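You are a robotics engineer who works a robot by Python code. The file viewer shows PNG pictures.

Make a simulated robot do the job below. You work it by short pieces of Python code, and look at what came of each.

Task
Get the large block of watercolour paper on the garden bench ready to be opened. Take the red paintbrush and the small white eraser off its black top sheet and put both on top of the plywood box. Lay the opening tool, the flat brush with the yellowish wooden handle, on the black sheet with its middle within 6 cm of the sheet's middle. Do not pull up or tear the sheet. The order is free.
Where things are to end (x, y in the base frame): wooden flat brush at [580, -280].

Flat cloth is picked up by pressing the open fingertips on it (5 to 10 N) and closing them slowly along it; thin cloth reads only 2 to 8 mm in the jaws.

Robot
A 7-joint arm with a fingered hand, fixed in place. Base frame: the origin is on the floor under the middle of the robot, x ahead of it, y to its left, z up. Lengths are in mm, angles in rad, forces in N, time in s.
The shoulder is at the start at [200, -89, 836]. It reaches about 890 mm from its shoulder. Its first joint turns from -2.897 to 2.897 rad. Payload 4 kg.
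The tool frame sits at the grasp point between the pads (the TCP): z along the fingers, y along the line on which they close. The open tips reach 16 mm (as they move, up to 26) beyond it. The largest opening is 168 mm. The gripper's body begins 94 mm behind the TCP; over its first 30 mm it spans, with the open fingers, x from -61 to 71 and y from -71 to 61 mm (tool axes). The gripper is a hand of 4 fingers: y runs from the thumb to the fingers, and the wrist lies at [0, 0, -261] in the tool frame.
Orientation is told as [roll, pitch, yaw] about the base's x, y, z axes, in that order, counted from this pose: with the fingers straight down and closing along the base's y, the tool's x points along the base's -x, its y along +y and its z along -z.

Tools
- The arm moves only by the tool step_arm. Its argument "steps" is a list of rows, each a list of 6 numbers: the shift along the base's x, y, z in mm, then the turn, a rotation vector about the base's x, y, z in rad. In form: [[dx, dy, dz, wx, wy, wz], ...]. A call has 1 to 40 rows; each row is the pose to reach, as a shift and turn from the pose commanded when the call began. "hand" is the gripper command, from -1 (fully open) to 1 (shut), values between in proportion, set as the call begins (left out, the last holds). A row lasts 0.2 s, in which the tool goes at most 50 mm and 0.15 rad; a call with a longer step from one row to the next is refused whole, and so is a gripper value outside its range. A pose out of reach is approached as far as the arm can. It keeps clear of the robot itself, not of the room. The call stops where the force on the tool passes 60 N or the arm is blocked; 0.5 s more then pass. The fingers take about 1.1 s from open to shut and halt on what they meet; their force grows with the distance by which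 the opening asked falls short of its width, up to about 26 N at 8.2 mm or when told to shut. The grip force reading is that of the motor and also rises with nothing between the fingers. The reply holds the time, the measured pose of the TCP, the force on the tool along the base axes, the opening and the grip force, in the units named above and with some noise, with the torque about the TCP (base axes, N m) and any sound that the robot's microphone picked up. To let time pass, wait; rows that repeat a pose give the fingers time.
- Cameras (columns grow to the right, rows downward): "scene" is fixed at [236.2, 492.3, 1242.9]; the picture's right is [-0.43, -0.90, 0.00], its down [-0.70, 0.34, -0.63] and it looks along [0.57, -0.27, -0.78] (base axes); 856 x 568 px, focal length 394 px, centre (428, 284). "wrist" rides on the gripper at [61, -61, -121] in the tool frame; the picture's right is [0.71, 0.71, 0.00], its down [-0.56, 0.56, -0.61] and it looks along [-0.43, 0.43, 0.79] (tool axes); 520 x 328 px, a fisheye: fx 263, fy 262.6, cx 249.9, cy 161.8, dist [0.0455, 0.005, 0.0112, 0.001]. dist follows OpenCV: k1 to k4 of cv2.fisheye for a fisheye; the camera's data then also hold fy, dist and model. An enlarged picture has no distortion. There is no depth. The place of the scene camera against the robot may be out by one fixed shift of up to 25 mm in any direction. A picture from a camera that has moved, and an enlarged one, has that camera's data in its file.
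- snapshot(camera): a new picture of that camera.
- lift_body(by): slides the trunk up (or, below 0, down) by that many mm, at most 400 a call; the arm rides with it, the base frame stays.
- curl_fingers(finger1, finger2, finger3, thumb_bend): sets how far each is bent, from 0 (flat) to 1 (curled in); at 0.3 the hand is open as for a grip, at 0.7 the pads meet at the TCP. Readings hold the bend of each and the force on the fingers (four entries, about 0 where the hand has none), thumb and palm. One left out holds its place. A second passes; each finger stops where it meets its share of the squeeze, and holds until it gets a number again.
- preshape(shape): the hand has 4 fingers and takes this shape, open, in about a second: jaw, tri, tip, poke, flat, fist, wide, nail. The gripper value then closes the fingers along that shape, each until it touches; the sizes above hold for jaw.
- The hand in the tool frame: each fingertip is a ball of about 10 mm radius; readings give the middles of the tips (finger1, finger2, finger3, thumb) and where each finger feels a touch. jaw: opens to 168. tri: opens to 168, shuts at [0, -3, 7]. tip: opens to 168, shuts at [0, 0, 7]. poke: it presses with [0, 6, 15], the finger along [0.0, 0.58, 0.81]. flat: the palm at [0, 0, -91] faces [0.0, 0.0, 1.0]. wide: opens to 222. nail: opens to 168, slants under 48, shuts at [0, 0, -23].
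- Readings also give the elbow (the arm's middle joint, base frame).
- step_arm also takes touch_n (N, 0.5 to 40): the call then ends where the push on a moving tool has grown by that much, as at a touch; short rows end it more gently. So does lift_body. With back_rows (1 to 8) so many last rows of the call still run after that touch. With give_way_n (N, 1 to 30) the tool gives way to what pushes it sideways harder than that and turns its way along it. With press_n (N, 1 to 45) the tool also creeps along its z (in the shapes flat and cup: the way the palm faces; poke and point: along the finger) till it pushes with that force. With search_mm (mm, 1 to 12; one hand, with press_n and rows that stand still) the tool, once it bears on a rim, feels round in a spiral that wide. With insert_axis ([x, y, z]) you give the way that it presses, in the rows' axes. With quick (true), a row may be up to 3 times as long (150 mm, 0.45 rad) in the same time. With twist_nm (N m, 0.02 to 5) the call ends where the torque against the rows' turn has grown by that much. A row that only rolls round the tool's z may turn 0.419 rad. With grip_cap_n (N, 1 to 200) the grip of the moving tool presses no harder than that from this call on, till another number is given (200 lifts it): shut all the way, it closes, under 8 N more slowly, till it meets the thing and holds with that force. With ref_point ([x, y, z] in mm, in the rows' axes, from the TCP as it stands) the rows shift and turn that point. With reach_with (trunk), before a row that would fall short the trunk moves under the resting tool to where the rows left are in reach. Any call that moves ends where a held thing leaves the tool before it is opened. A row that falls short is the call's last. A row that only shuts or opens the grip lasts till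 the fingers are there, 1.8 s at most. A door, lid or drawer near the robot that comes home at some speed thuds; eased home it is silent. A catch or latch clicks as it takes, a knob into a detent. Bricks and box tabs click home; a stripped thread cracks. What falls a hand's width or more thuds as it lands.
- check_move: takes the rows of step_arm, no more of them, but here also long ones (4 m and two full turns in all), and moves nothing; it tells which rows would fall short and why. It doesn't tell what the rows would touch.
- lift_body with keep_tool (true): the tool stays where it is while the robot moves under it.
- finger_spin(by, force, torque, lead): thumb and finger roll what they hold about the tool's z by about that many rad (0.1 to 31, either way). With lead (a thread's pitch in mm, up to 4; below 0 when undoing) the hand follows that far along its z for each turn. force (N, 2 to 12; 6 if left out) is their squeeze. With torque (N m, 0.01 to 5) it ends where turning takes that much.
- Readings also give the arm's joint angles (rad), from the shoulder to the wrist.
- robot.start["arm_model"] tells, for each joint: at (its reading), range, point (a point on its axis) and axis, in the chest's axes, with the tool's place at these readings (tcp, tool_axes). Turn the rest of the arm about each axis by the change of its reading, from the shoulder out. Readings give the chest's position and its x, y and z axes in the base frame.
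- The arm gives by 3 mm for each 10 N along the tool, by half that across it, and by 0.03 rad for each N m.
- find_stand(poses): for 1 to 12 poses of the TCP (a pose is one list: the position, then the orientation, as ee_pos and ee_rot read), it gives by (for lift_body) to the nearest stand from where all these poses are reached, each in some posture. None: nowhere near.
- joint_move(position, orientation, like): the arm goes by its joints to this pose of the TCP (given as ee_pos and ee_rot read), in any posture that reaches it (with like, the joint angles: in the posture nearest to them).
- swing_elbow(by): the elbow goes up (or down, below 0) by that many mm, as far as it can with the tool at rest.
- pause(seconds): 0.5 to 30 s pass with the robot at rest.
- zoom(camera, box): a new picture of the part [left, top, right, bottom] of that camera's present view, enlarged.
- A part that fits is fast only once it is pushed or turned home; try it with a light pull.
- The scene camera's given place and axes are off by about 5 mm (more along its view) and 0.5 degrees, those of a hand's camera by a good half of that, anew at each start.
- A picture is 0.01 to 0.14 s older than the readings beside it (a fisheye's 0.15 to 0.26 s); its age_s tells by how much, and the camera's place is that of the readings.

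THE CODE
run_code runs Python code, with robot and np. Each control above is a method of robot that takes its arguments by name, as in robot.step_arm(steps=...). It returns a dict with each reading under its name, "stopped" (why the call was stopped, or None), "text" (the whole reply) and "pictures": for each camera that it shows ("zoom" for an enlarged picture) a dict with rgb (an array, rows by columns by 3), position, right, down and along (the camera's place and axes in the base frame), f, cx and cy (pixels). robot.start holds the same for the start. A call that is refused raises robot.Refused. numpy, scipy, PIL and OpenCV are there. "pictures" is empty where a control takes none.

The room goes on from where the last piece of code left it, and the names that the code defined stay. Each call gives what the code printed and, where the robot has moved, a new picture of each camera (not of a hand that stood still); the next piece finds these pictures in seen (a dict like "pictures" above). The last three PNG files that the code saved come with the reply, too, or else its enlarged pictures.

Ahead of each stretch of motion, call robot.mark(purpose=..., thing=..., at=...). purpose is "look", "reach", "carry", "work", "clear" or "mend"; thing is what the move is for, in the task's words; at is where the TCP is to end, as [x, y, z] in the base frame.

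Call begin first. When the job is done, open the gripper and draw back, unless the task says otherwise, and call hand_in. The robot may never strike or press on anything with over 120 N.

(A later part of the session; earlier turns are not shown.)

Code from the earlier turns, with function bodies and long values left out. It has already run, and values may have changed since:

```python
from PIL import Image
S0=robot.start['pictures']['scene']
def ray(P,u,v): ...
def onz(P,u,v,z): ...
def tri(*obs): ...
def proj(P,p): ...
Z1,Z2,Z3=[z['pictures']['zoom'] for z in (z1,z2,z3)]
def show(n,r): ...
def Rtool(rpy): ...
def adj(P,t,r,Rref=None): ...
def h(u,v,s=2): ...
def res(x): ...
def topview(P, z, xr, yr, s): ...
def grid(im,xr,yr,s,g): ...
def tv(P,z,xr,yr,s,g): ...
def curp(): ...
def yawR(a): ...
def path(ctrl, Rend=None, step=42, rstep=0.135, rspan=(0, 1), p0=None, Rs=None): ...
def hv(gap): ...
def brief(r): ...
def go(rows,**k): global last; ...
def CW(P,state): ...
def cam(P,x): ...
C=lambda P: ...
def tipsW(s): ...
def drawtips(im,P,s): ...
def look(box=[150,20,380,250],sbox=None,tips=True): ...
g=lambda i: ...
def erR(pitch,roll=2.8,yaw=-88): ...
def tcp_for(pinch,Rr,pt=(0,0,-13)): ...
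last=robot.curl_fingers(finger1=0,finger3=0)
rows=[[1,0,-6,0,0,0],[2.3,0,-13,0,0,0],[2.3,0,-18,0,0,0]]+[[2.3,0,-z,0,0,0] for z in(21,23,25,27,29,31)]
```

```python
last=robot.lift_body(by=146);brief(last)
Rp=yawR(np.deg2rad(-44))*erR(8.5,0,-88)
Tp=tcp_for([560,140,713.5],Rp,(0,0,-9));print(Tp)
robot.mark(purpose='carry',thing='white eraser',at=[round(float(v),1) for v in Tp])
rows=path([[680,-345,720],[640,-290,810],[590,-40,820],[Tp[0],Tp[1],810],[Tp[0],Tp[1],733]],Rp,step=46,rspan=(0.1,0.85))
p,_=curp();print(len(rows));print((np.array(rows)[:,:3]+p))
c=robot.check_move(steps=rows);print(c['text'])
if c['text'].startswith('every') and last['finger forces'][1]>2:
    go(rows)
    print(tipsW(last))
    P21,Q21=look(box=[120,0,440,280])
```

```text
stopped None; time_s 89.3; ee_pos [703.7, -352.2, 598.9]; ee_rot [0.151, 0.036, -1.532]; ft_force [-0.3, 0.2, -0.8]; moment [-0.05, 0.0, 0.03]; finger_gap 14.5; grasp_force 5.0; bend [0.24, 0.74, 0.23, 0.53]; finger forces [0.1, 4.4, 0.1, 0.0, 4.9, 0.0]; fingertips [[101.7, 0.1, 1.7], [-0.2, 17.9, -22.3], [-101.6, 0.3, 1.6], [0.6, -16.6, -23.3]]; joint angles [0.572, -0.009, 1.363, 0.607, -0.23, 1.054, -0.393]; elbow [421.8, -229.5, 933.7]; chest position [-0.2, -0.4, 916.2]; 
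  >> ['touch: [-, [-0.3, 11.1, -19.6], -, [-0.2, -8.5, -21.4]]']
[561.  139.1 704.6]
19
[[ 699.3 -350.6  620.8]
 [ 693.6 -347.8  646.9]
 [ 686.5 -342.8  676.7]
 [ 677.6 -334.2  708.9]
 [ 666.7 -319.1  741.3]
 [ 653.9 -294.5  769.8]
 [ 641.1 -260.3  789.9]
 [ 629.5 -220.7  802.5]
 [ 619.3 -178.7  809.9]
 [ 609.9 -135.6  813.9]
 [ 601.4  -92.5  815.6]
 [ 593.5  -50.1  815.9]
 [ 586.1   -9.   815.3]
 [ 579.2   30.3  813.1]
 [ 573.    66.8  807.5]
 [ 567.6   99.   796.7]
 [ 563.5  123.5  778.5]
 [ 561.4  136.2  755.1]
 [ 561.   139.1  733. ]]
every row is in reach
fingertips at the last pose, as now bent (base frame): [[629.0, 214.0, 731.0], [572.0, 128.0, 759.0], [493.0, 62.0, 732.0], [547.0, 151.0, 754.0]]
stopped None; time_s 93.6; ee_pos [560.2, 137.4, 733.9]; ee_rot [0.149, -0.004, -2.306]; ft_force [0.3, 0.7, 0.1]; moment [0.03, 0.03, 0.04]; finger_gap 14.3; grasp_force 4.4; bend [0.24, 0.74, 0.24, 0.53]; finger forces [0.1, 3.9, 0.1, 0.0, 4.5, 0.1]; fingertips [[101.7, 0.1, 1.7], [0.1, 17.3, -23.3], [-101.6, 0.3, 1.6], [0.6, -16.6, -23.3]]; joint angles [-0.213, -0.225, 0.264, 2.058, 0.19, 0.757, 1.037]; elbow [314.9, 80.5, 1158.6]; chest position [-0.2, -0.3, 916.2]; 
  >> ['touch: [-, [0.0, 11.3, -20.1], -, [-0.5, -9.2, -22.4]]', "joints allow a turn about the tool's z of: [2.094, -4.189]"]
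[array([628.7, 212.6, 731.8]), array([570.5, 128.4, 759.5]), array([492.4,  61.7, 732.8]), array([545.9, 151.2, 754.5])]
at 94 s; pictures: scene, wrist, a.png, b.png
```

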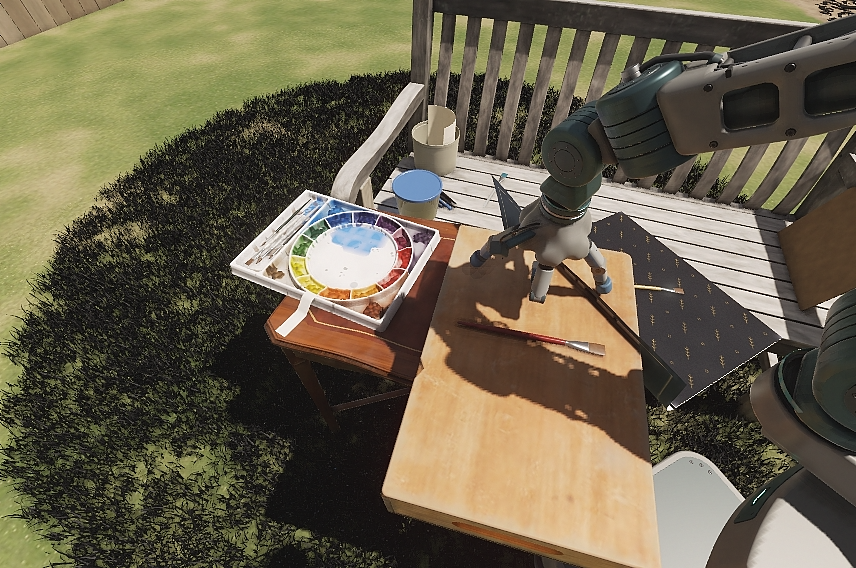

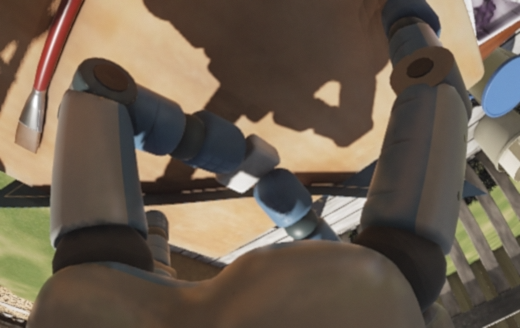

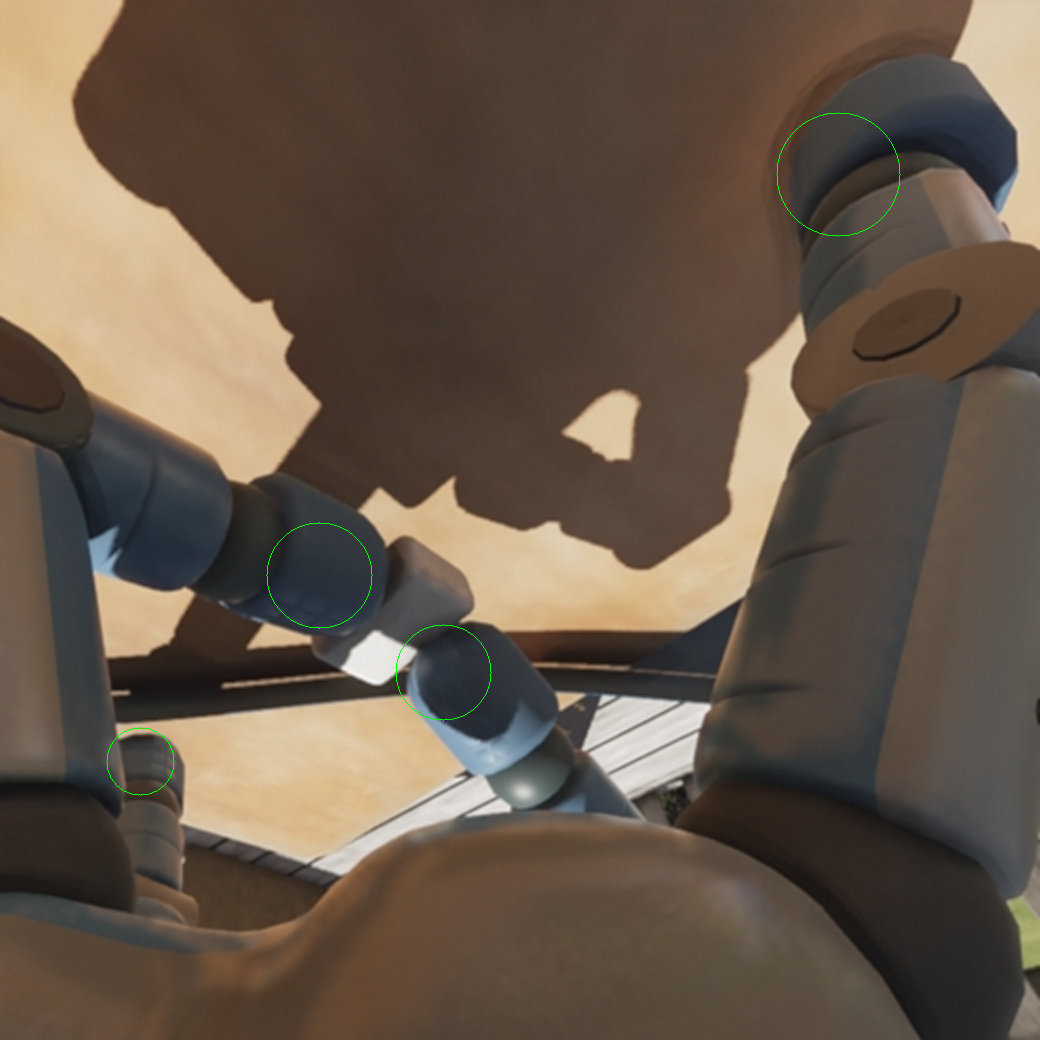

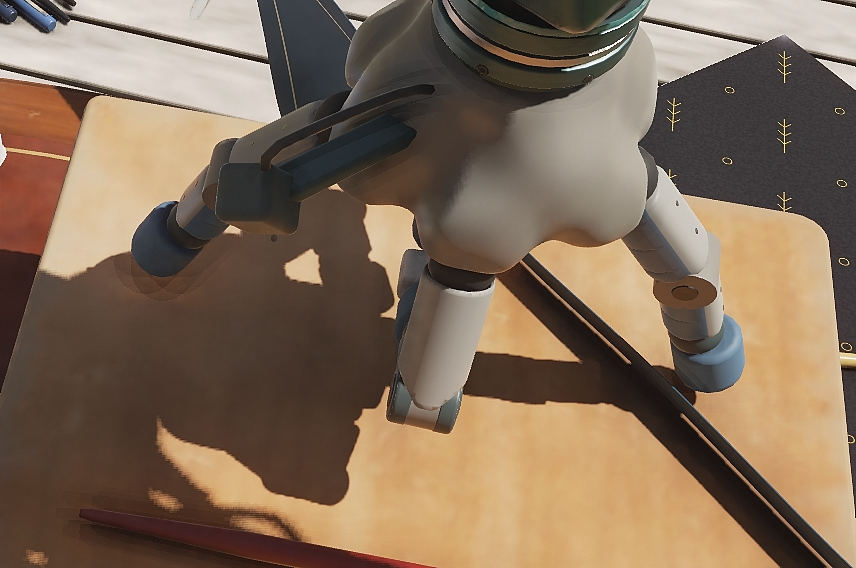

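```python
last=robot.curl_fingers(finger1=0,finger3=0);brief(last)
if last['finger forces'][1]>0.5:
    go([[0,0,-z,0,0,0] for z in np.r_[3,6,9,11.5,14,16,18,19.5,21,22.5,24,25,26,27,28,29,30,31,32]],touch_n=5)
print(tipsW(last))
P22,Q22=look(box=[170,60,340,230])
```

```text
stopped None; time_s 94.6; ee_pos [560.4, 137.1, 734.2]; ee_rot [0.147, -0.004, -2.306]; ft_force [0.3, -0.4, -0.8]; moment [0.01, -0.01, 0.0]; finger_gap 99.0; grasp_force 4.3; bend [0.16, 0.74, 0.15, 0.53]; finger forces [0.0, 3.9, 0.0, 0.1, 4.5, 0.0]; fingertips [[111.5, 0.5, -2.9], [0.1, 17.3, -23.3], [-111.4, -0.1, -2.9], [0.6, -16.6, -23.3]]; joint angles [-0.211, -0.223, 0.264, 2.058, 0.188, 0.757, 1.035]; elbow [316.3, 76.2, 1161.3]; chest position [-0.2, -0.3, 916.2]; 
  >> ['mean force: [-0.02, -0.11, -0.2]', 'touch: [-, [-0.3, 10.7, -19.5], -, [0.4, -9.0, -22.5]]']
stopped stopped in row 9: the force on the tool changed by as much as was asked; the commanded pose now lies on the row's line, as far along as the tool got; time_s 96.8; ee_pos [561.7, 138.9, 717.1]; ee_rot [0.147, -0.006, -2.304]; ft_force [-0.5, 0.8, -0.6]; moment [-0.03, -0.02, -0.01]; finger_gap 107.7; grasp_force 4.5; bend [0.08, 0.74, 0.11, 0.53]; finger forces [0.0, 3.9, 0.1, 0.0, 4.5, 0.0]; fingertips [[120.6, -0.2, -10.3], [0.1, 17.3, -23.3], [-115.8, 0.8, -5.9], [0.6, -16.6, -23.3]]; joint angles [-0.213, -0.222, 0.307, 2.068, 0.18, 0.705, 1.045]; elbow [327.5, 84.0, 1153.0]; chest position [-0.1, -0.3, 916.1]; 
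  >> ['touch: [-, [0.2, 10.6, -20.4], -, [-0.5, -8.9, -22.1]]', "joints allow a turn about the tool's z of: [2.094, -4.189]", "stopped in row 9: the force on the tool changed by as much as was asked; the commanded pose now lies on the row's line, as far along as the tool got"]
[array([641.2, 229.7, 726.5]), array([572. , 129.9, 742.7]), array([484.2,  52.9, 723.7]), array([547.4, 152.7, 737.7])]
at 97 s; pictures: scene, wrist, a.png, b.png
```

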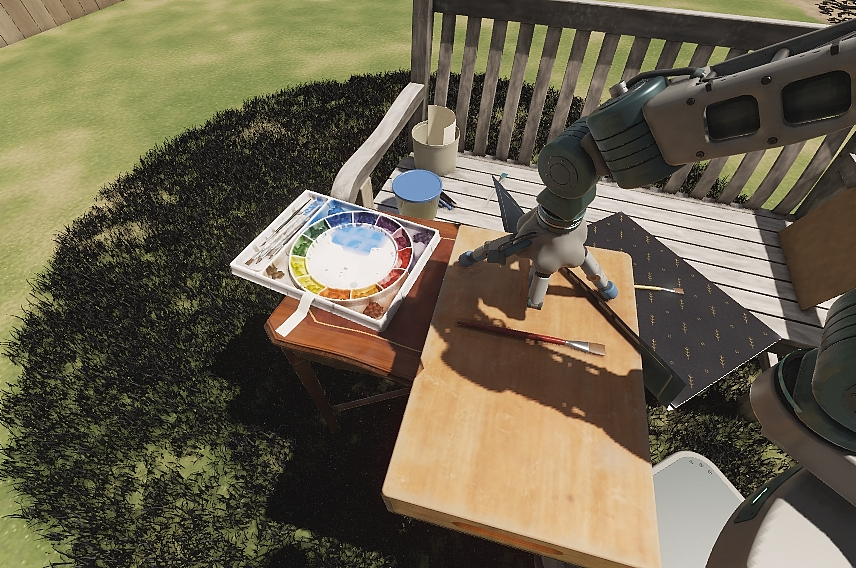

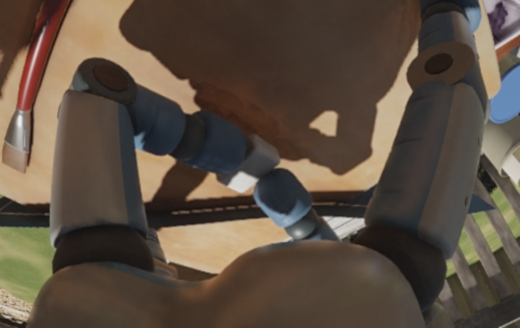

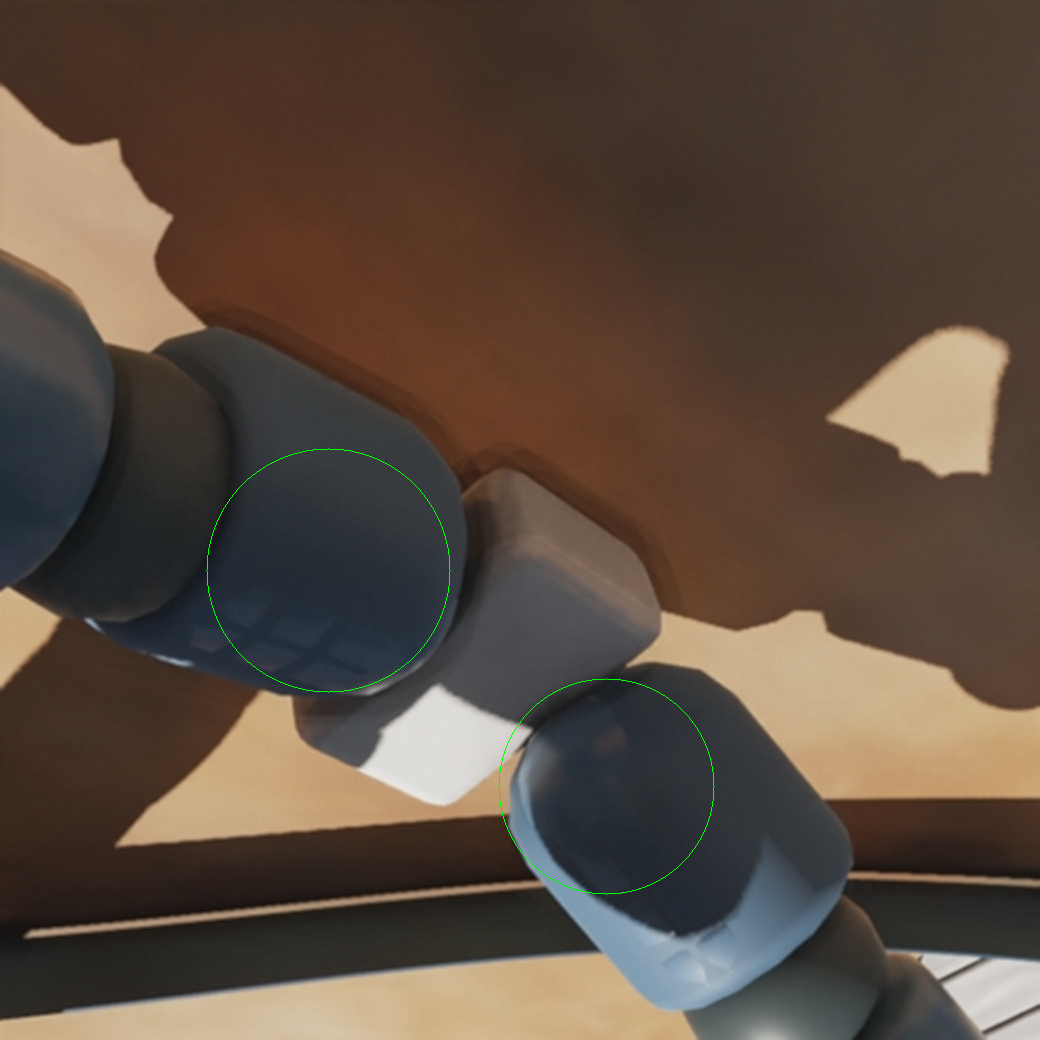

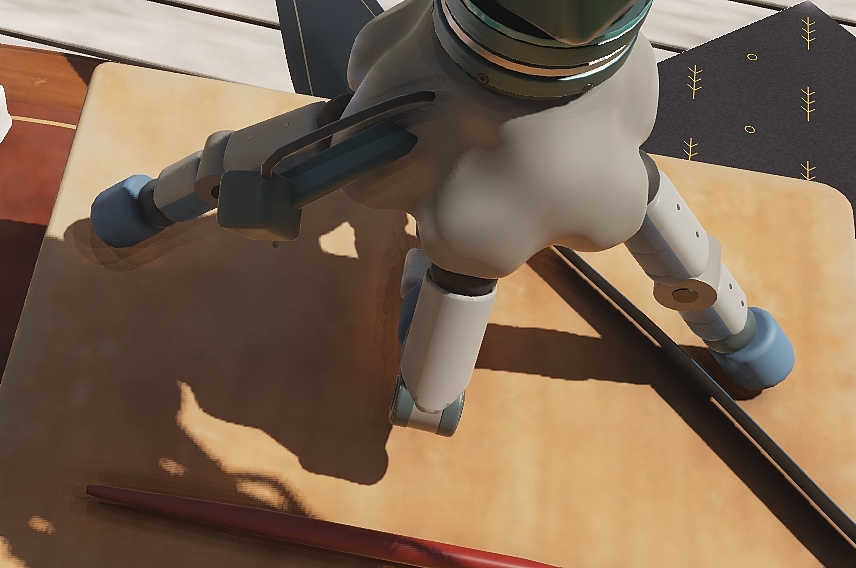

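```python
go([[0,0,0,0,0,0]]*12,press_n=4)
print(tipsW(last))
```

```text
stopped None; time_s 99.9; ee_pos [561.4, 137.1, 709.4]; ee_rot [0.147, -0.008, -2.305]; ft_force [-0.5, 1.0, -0.1]; moment [-0.04, 0.07, 0.0]; finger_gap 112.2; grasp_force 4.8; bend [0.01, 0.74, 0.06, 0.53]; finger forces [0.0, 3.9, 0.4, 0.0, 4.5, 0.0]; fingertips [[125.4, 0.0, -15.0], [0.1, 17.3, -23.3], [-123.8, -0.3, -12.7], [0.6, -16.6, -23.3]]; joint angles [-0.213, -0.22, 0.326, 2.07, 0.178, 0.684, 1.049]; elbow [330.5, 83.7, 1152.1]; chest position [-0.2, -0.3, 916.2]; 
  >> ['mean force: [0.32, 0.29, 1.22]', 'touch: [-, [-0.1, 11.1, -20.0], [-123.4, -0.8, -4.0], [0.4, -8.0, -21.9]]', "joints allow a turn about the tool's z of: [2.094, -4.189]"]
[array([643.9, 231.7, 723.2]), array([571.8, 128.1, 735. ]), array([476.9,  46.7, 722.9]), array([547.2, 151. , 730. ])]
at 100 s; pictures: scene, wrist
```

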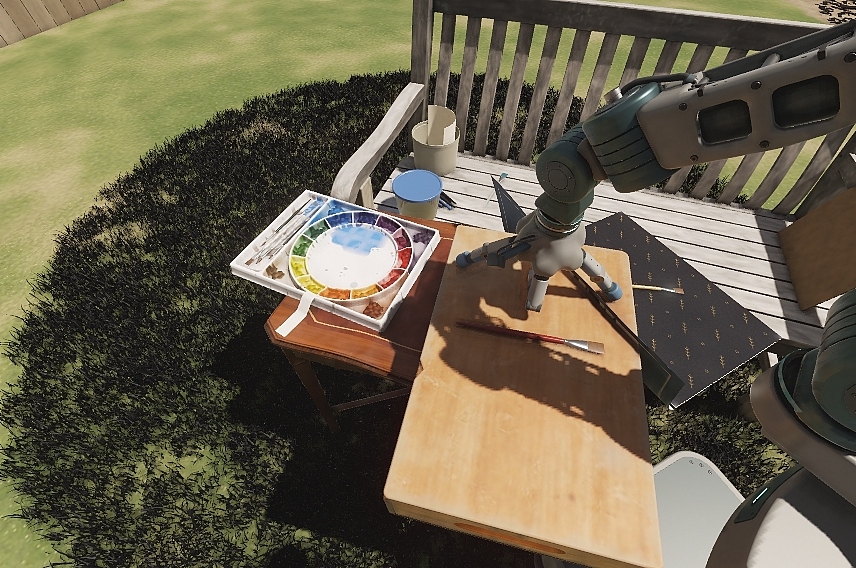

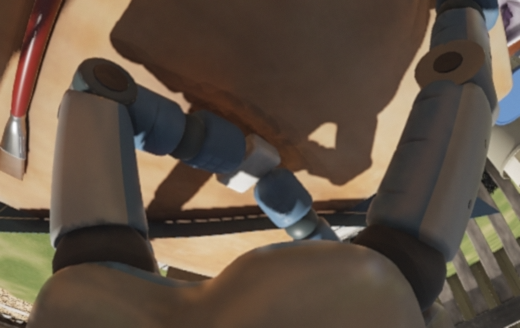

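```python
robot.mark(purpose='clear',thing='white eraser',at=[510,10,850])
go([[0,0,0,0,0,0],[0,0,0,0,0,0],[0,0,1.5,0,0,0],[0,0,6,0,0,0],[0,0,16,0,0,0],[0,0,34,0,0,0],[0,0,58,0,0,0]],hand=hv(30),grip_cap_n=200)
p,_=curp()
go(path([[p[0]-3,p[1]-8,830],[510,10,850]],yawR(np.deg2rad(-132)),step=36),hand=-1)
Qa=robot.zoom(camera='scene',box=[430,200,680,380])['pictures']['zoom'];Image.fromarray(Qa['rgb']).save('a.png')
Qb=robot.zoom(camera='scene',box=[540,190,800,420])['pictures']['zoom'];Image.fromarray(Qb['rgb']).save('b.png')
Pe=robot.zoom(camera='wrist',box=[0,0,520,328])['pictures']['zoom'];Pe['Rt']=Rtool(last['ee_rot']);Image.fromarray(Pe['rgb']).resize((1040,1040),Image.LANCZOS).save('c.png')
```

```text
stopped None; time_s 102.4; ee_pos [561.5, 137.0, 767.6]; ee_rot [0.147, -0.004, -2.304]; ft_force [0.8, 0.8, 0.3]; moment [0.01, -0.01, -0.02]; finger_gap 29.2; grasp_force 0.1; bend [0.04, 0.7, 0.04, 0.45]; finger forces [0.1, 0.0, 0.0, 0.0, 0.1, 0.0]; fingertips [[123.9, 0.2, -12.0], [0.3, 24.9, -22.4], [-124.8, 0.4, -12.7], [-0.2, -23.7, -22.1]]; joint angles [-0.216, -0.22, 0.197, 2.012, 0.211, 0.866, 1.004]; elbow [298.9, 72.9, 1166.5]; chest position [-0.1, -0.3, 916.2]; 
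  >> ["joints allow a turn about the tool's z of: [2.094, -4.189]"]
stopped None; time_s 104.1; ee_pos [511.0, 9.1, 848.6]; ee_rot [0.002, -0.001, -2.301]; ft_force [1.1, 0.0, 0.4]; moment [-0.01, -0.03, 0.01]; finger_gap 167.8; grasp_force 0.0; bend [0.04, 0.3, 0.04, 0.3]; finger forces [0.0, 0.0, 0.1, 0.0, 0.1, 0.1]; fingertips [[123.9, 0.2, -12.0], [0.1, 94.5, 7.4], [-124.8, 0.4, -12.7], [0.2, -93.0, 7.1]]; joint angles [0.049, -0.113, -0.115, 2.058, 0.0, 1.199, 0.794]; elbow [232.8, -9.4, 1180.7]; chest position [-0.1, -0.3, 916.2]; 
  >> ["joints allow a turn about the tool's z of: [2.443, -4.014]"]
at 104 s; pictures: scene, wrist, a.png, b.png, c.png
```

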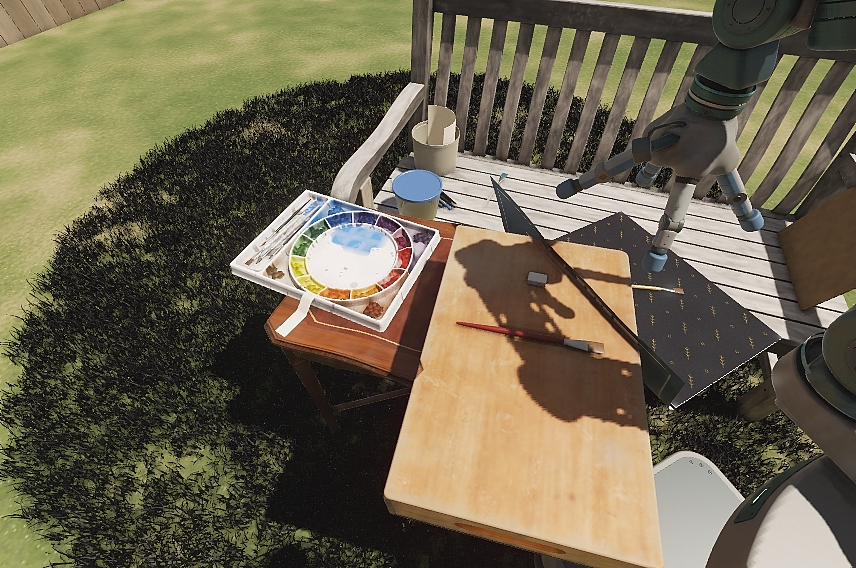

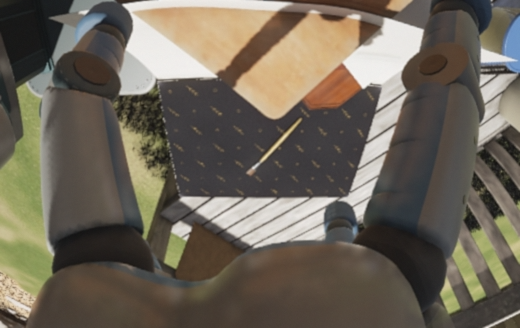

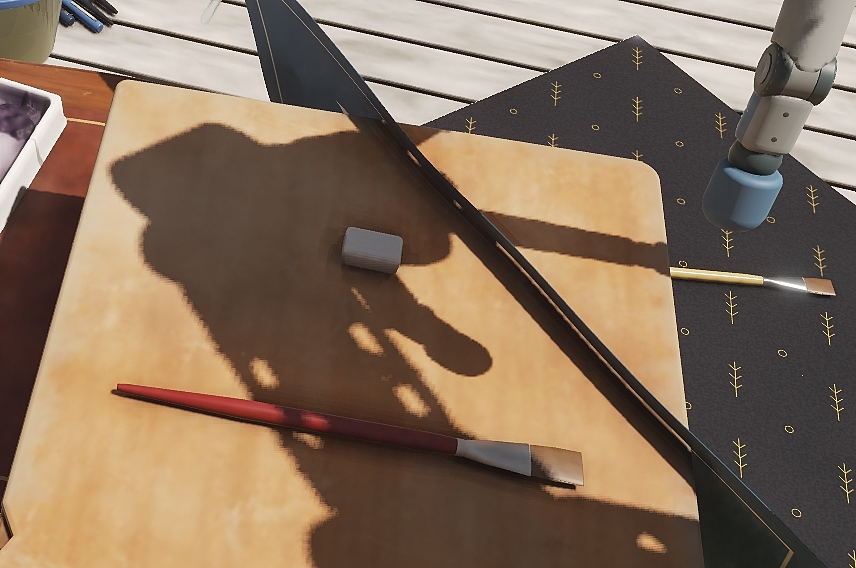

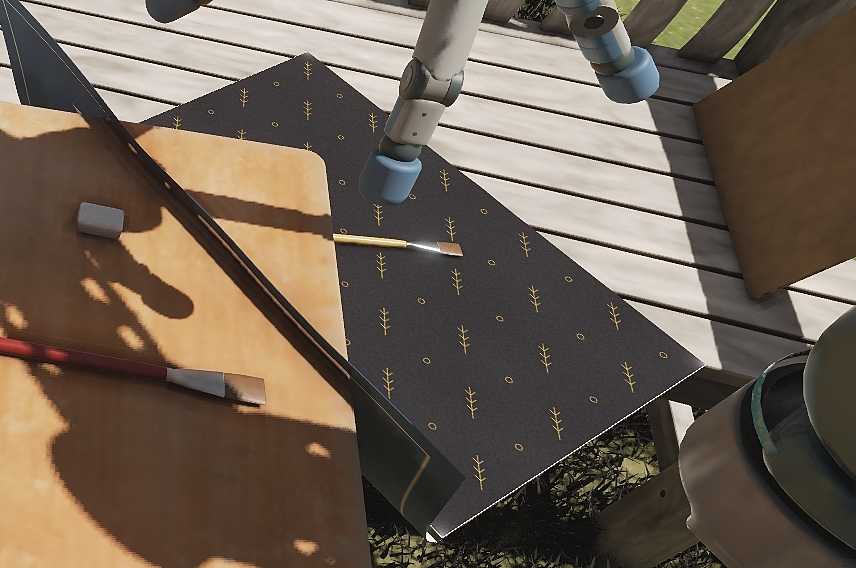

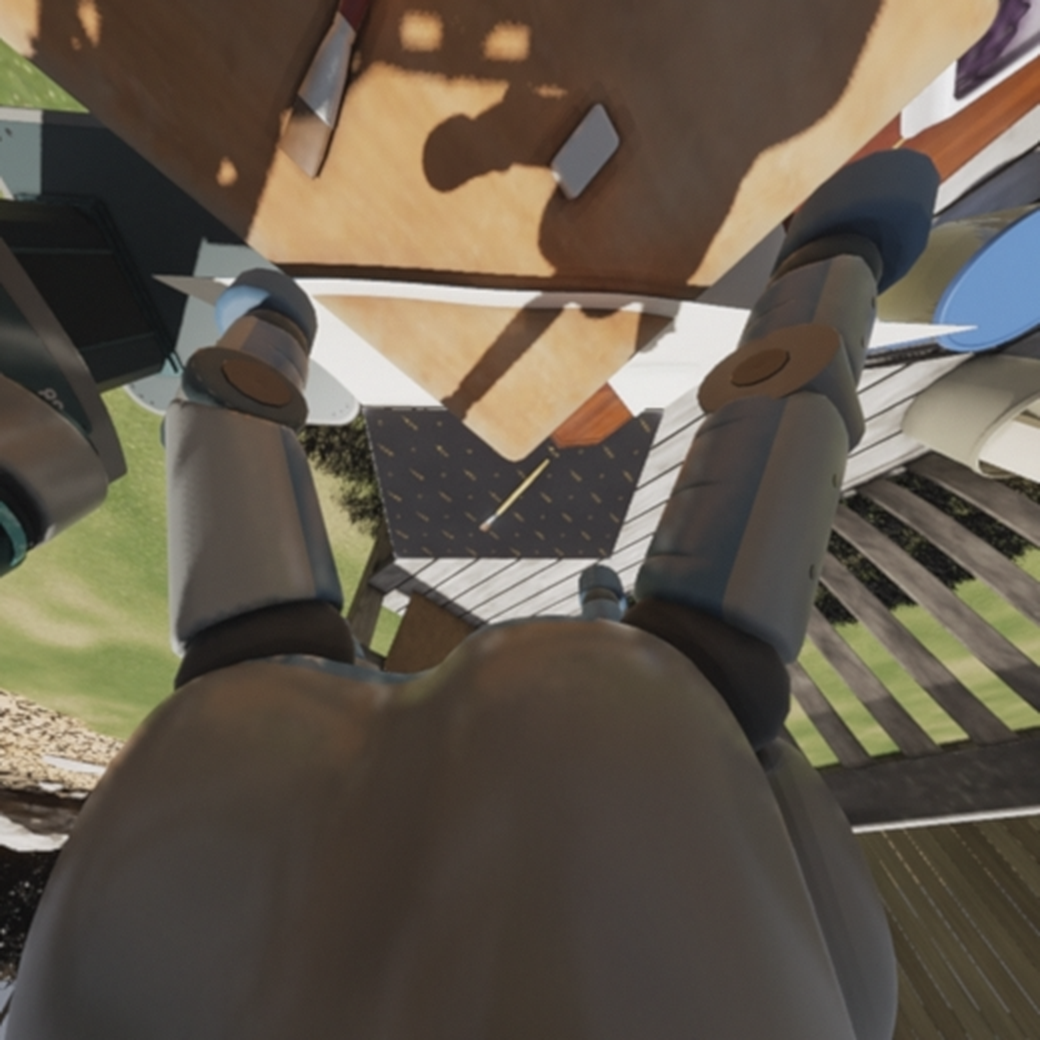

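```python
a_=onz(C(Pe),*h(548,461),438);b_=onz(C(Pe),*h(483,529),438)
cs=[onz(C(Pe),*h(u,v),433) for u,v in[(364,407),(662,410),(611,558),(395,557)]]
print('flat ends',a_,b_,'middle',(a_+b_)/2,'sheet middle',np.mean(cs,0))
print('eraser',onz(C(Qa),372,245,723.5),'red ends',onz(C(Qa),118,387,719),onz(C(Qa),582,468,719))
S2=robot.snapshot(camera='scene')['pictures']['scene']
Image.fromarray(np.dstack([g(S0['rgb']),g(S2['rgb']),g(S2['rgb'])])).resize((1712,1136),Image.LANCZOS).save('a.png')
print('box corner before/after',onz(C(Z1),420,211,714),onz(C(Qa),652,167,714))
```

```text
flat ends [ 644.  -195.4  438. ] [ 532.4 -368.1  438. ] middle [ 588.2 -281.8  438. ] sheet middle [ 577.5 -280.6  433. ]
eraser [559.5 138.4 723.5] red ends [541.  301.3 719. ] [407.3 126.8 719. ]
box corner before/after [533.1 -48.7 714. ] [544.1 -46.6 714. ]
at 104 s; pictures: a.png
```

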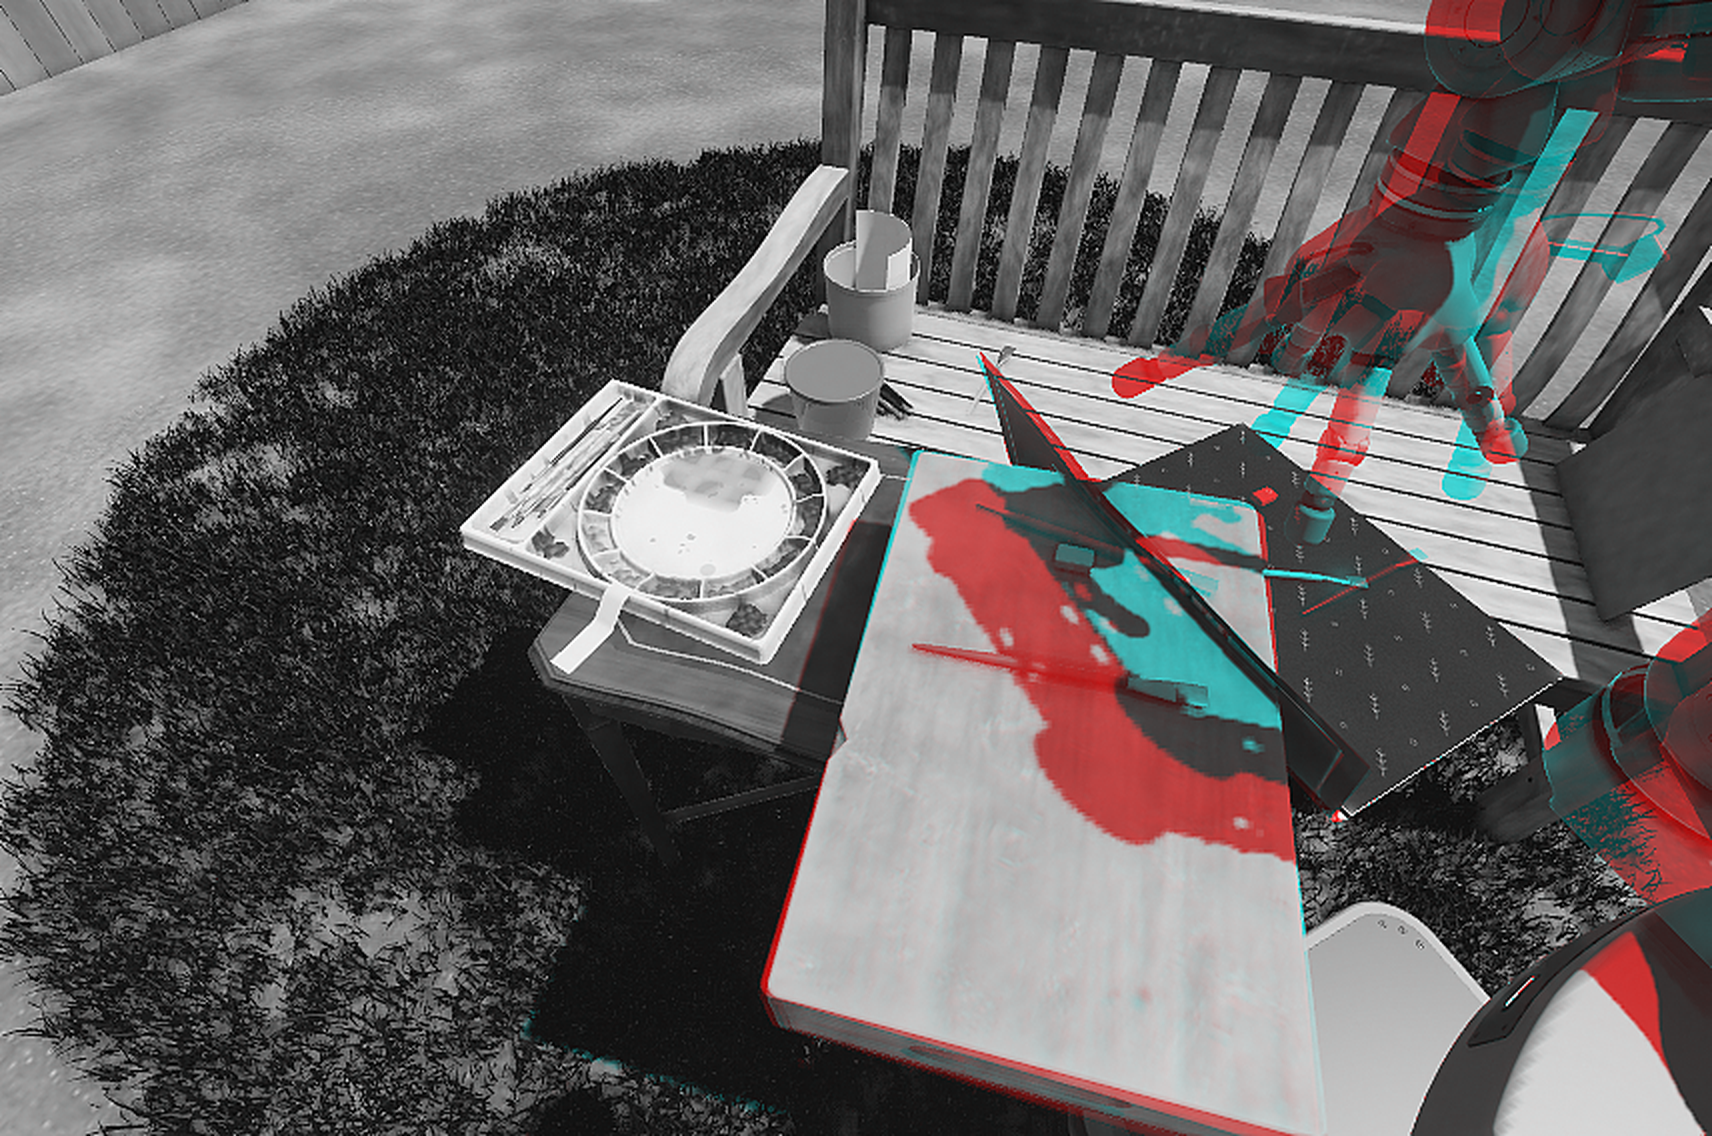

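Request:
hand_in()

```text
Handed in.
```

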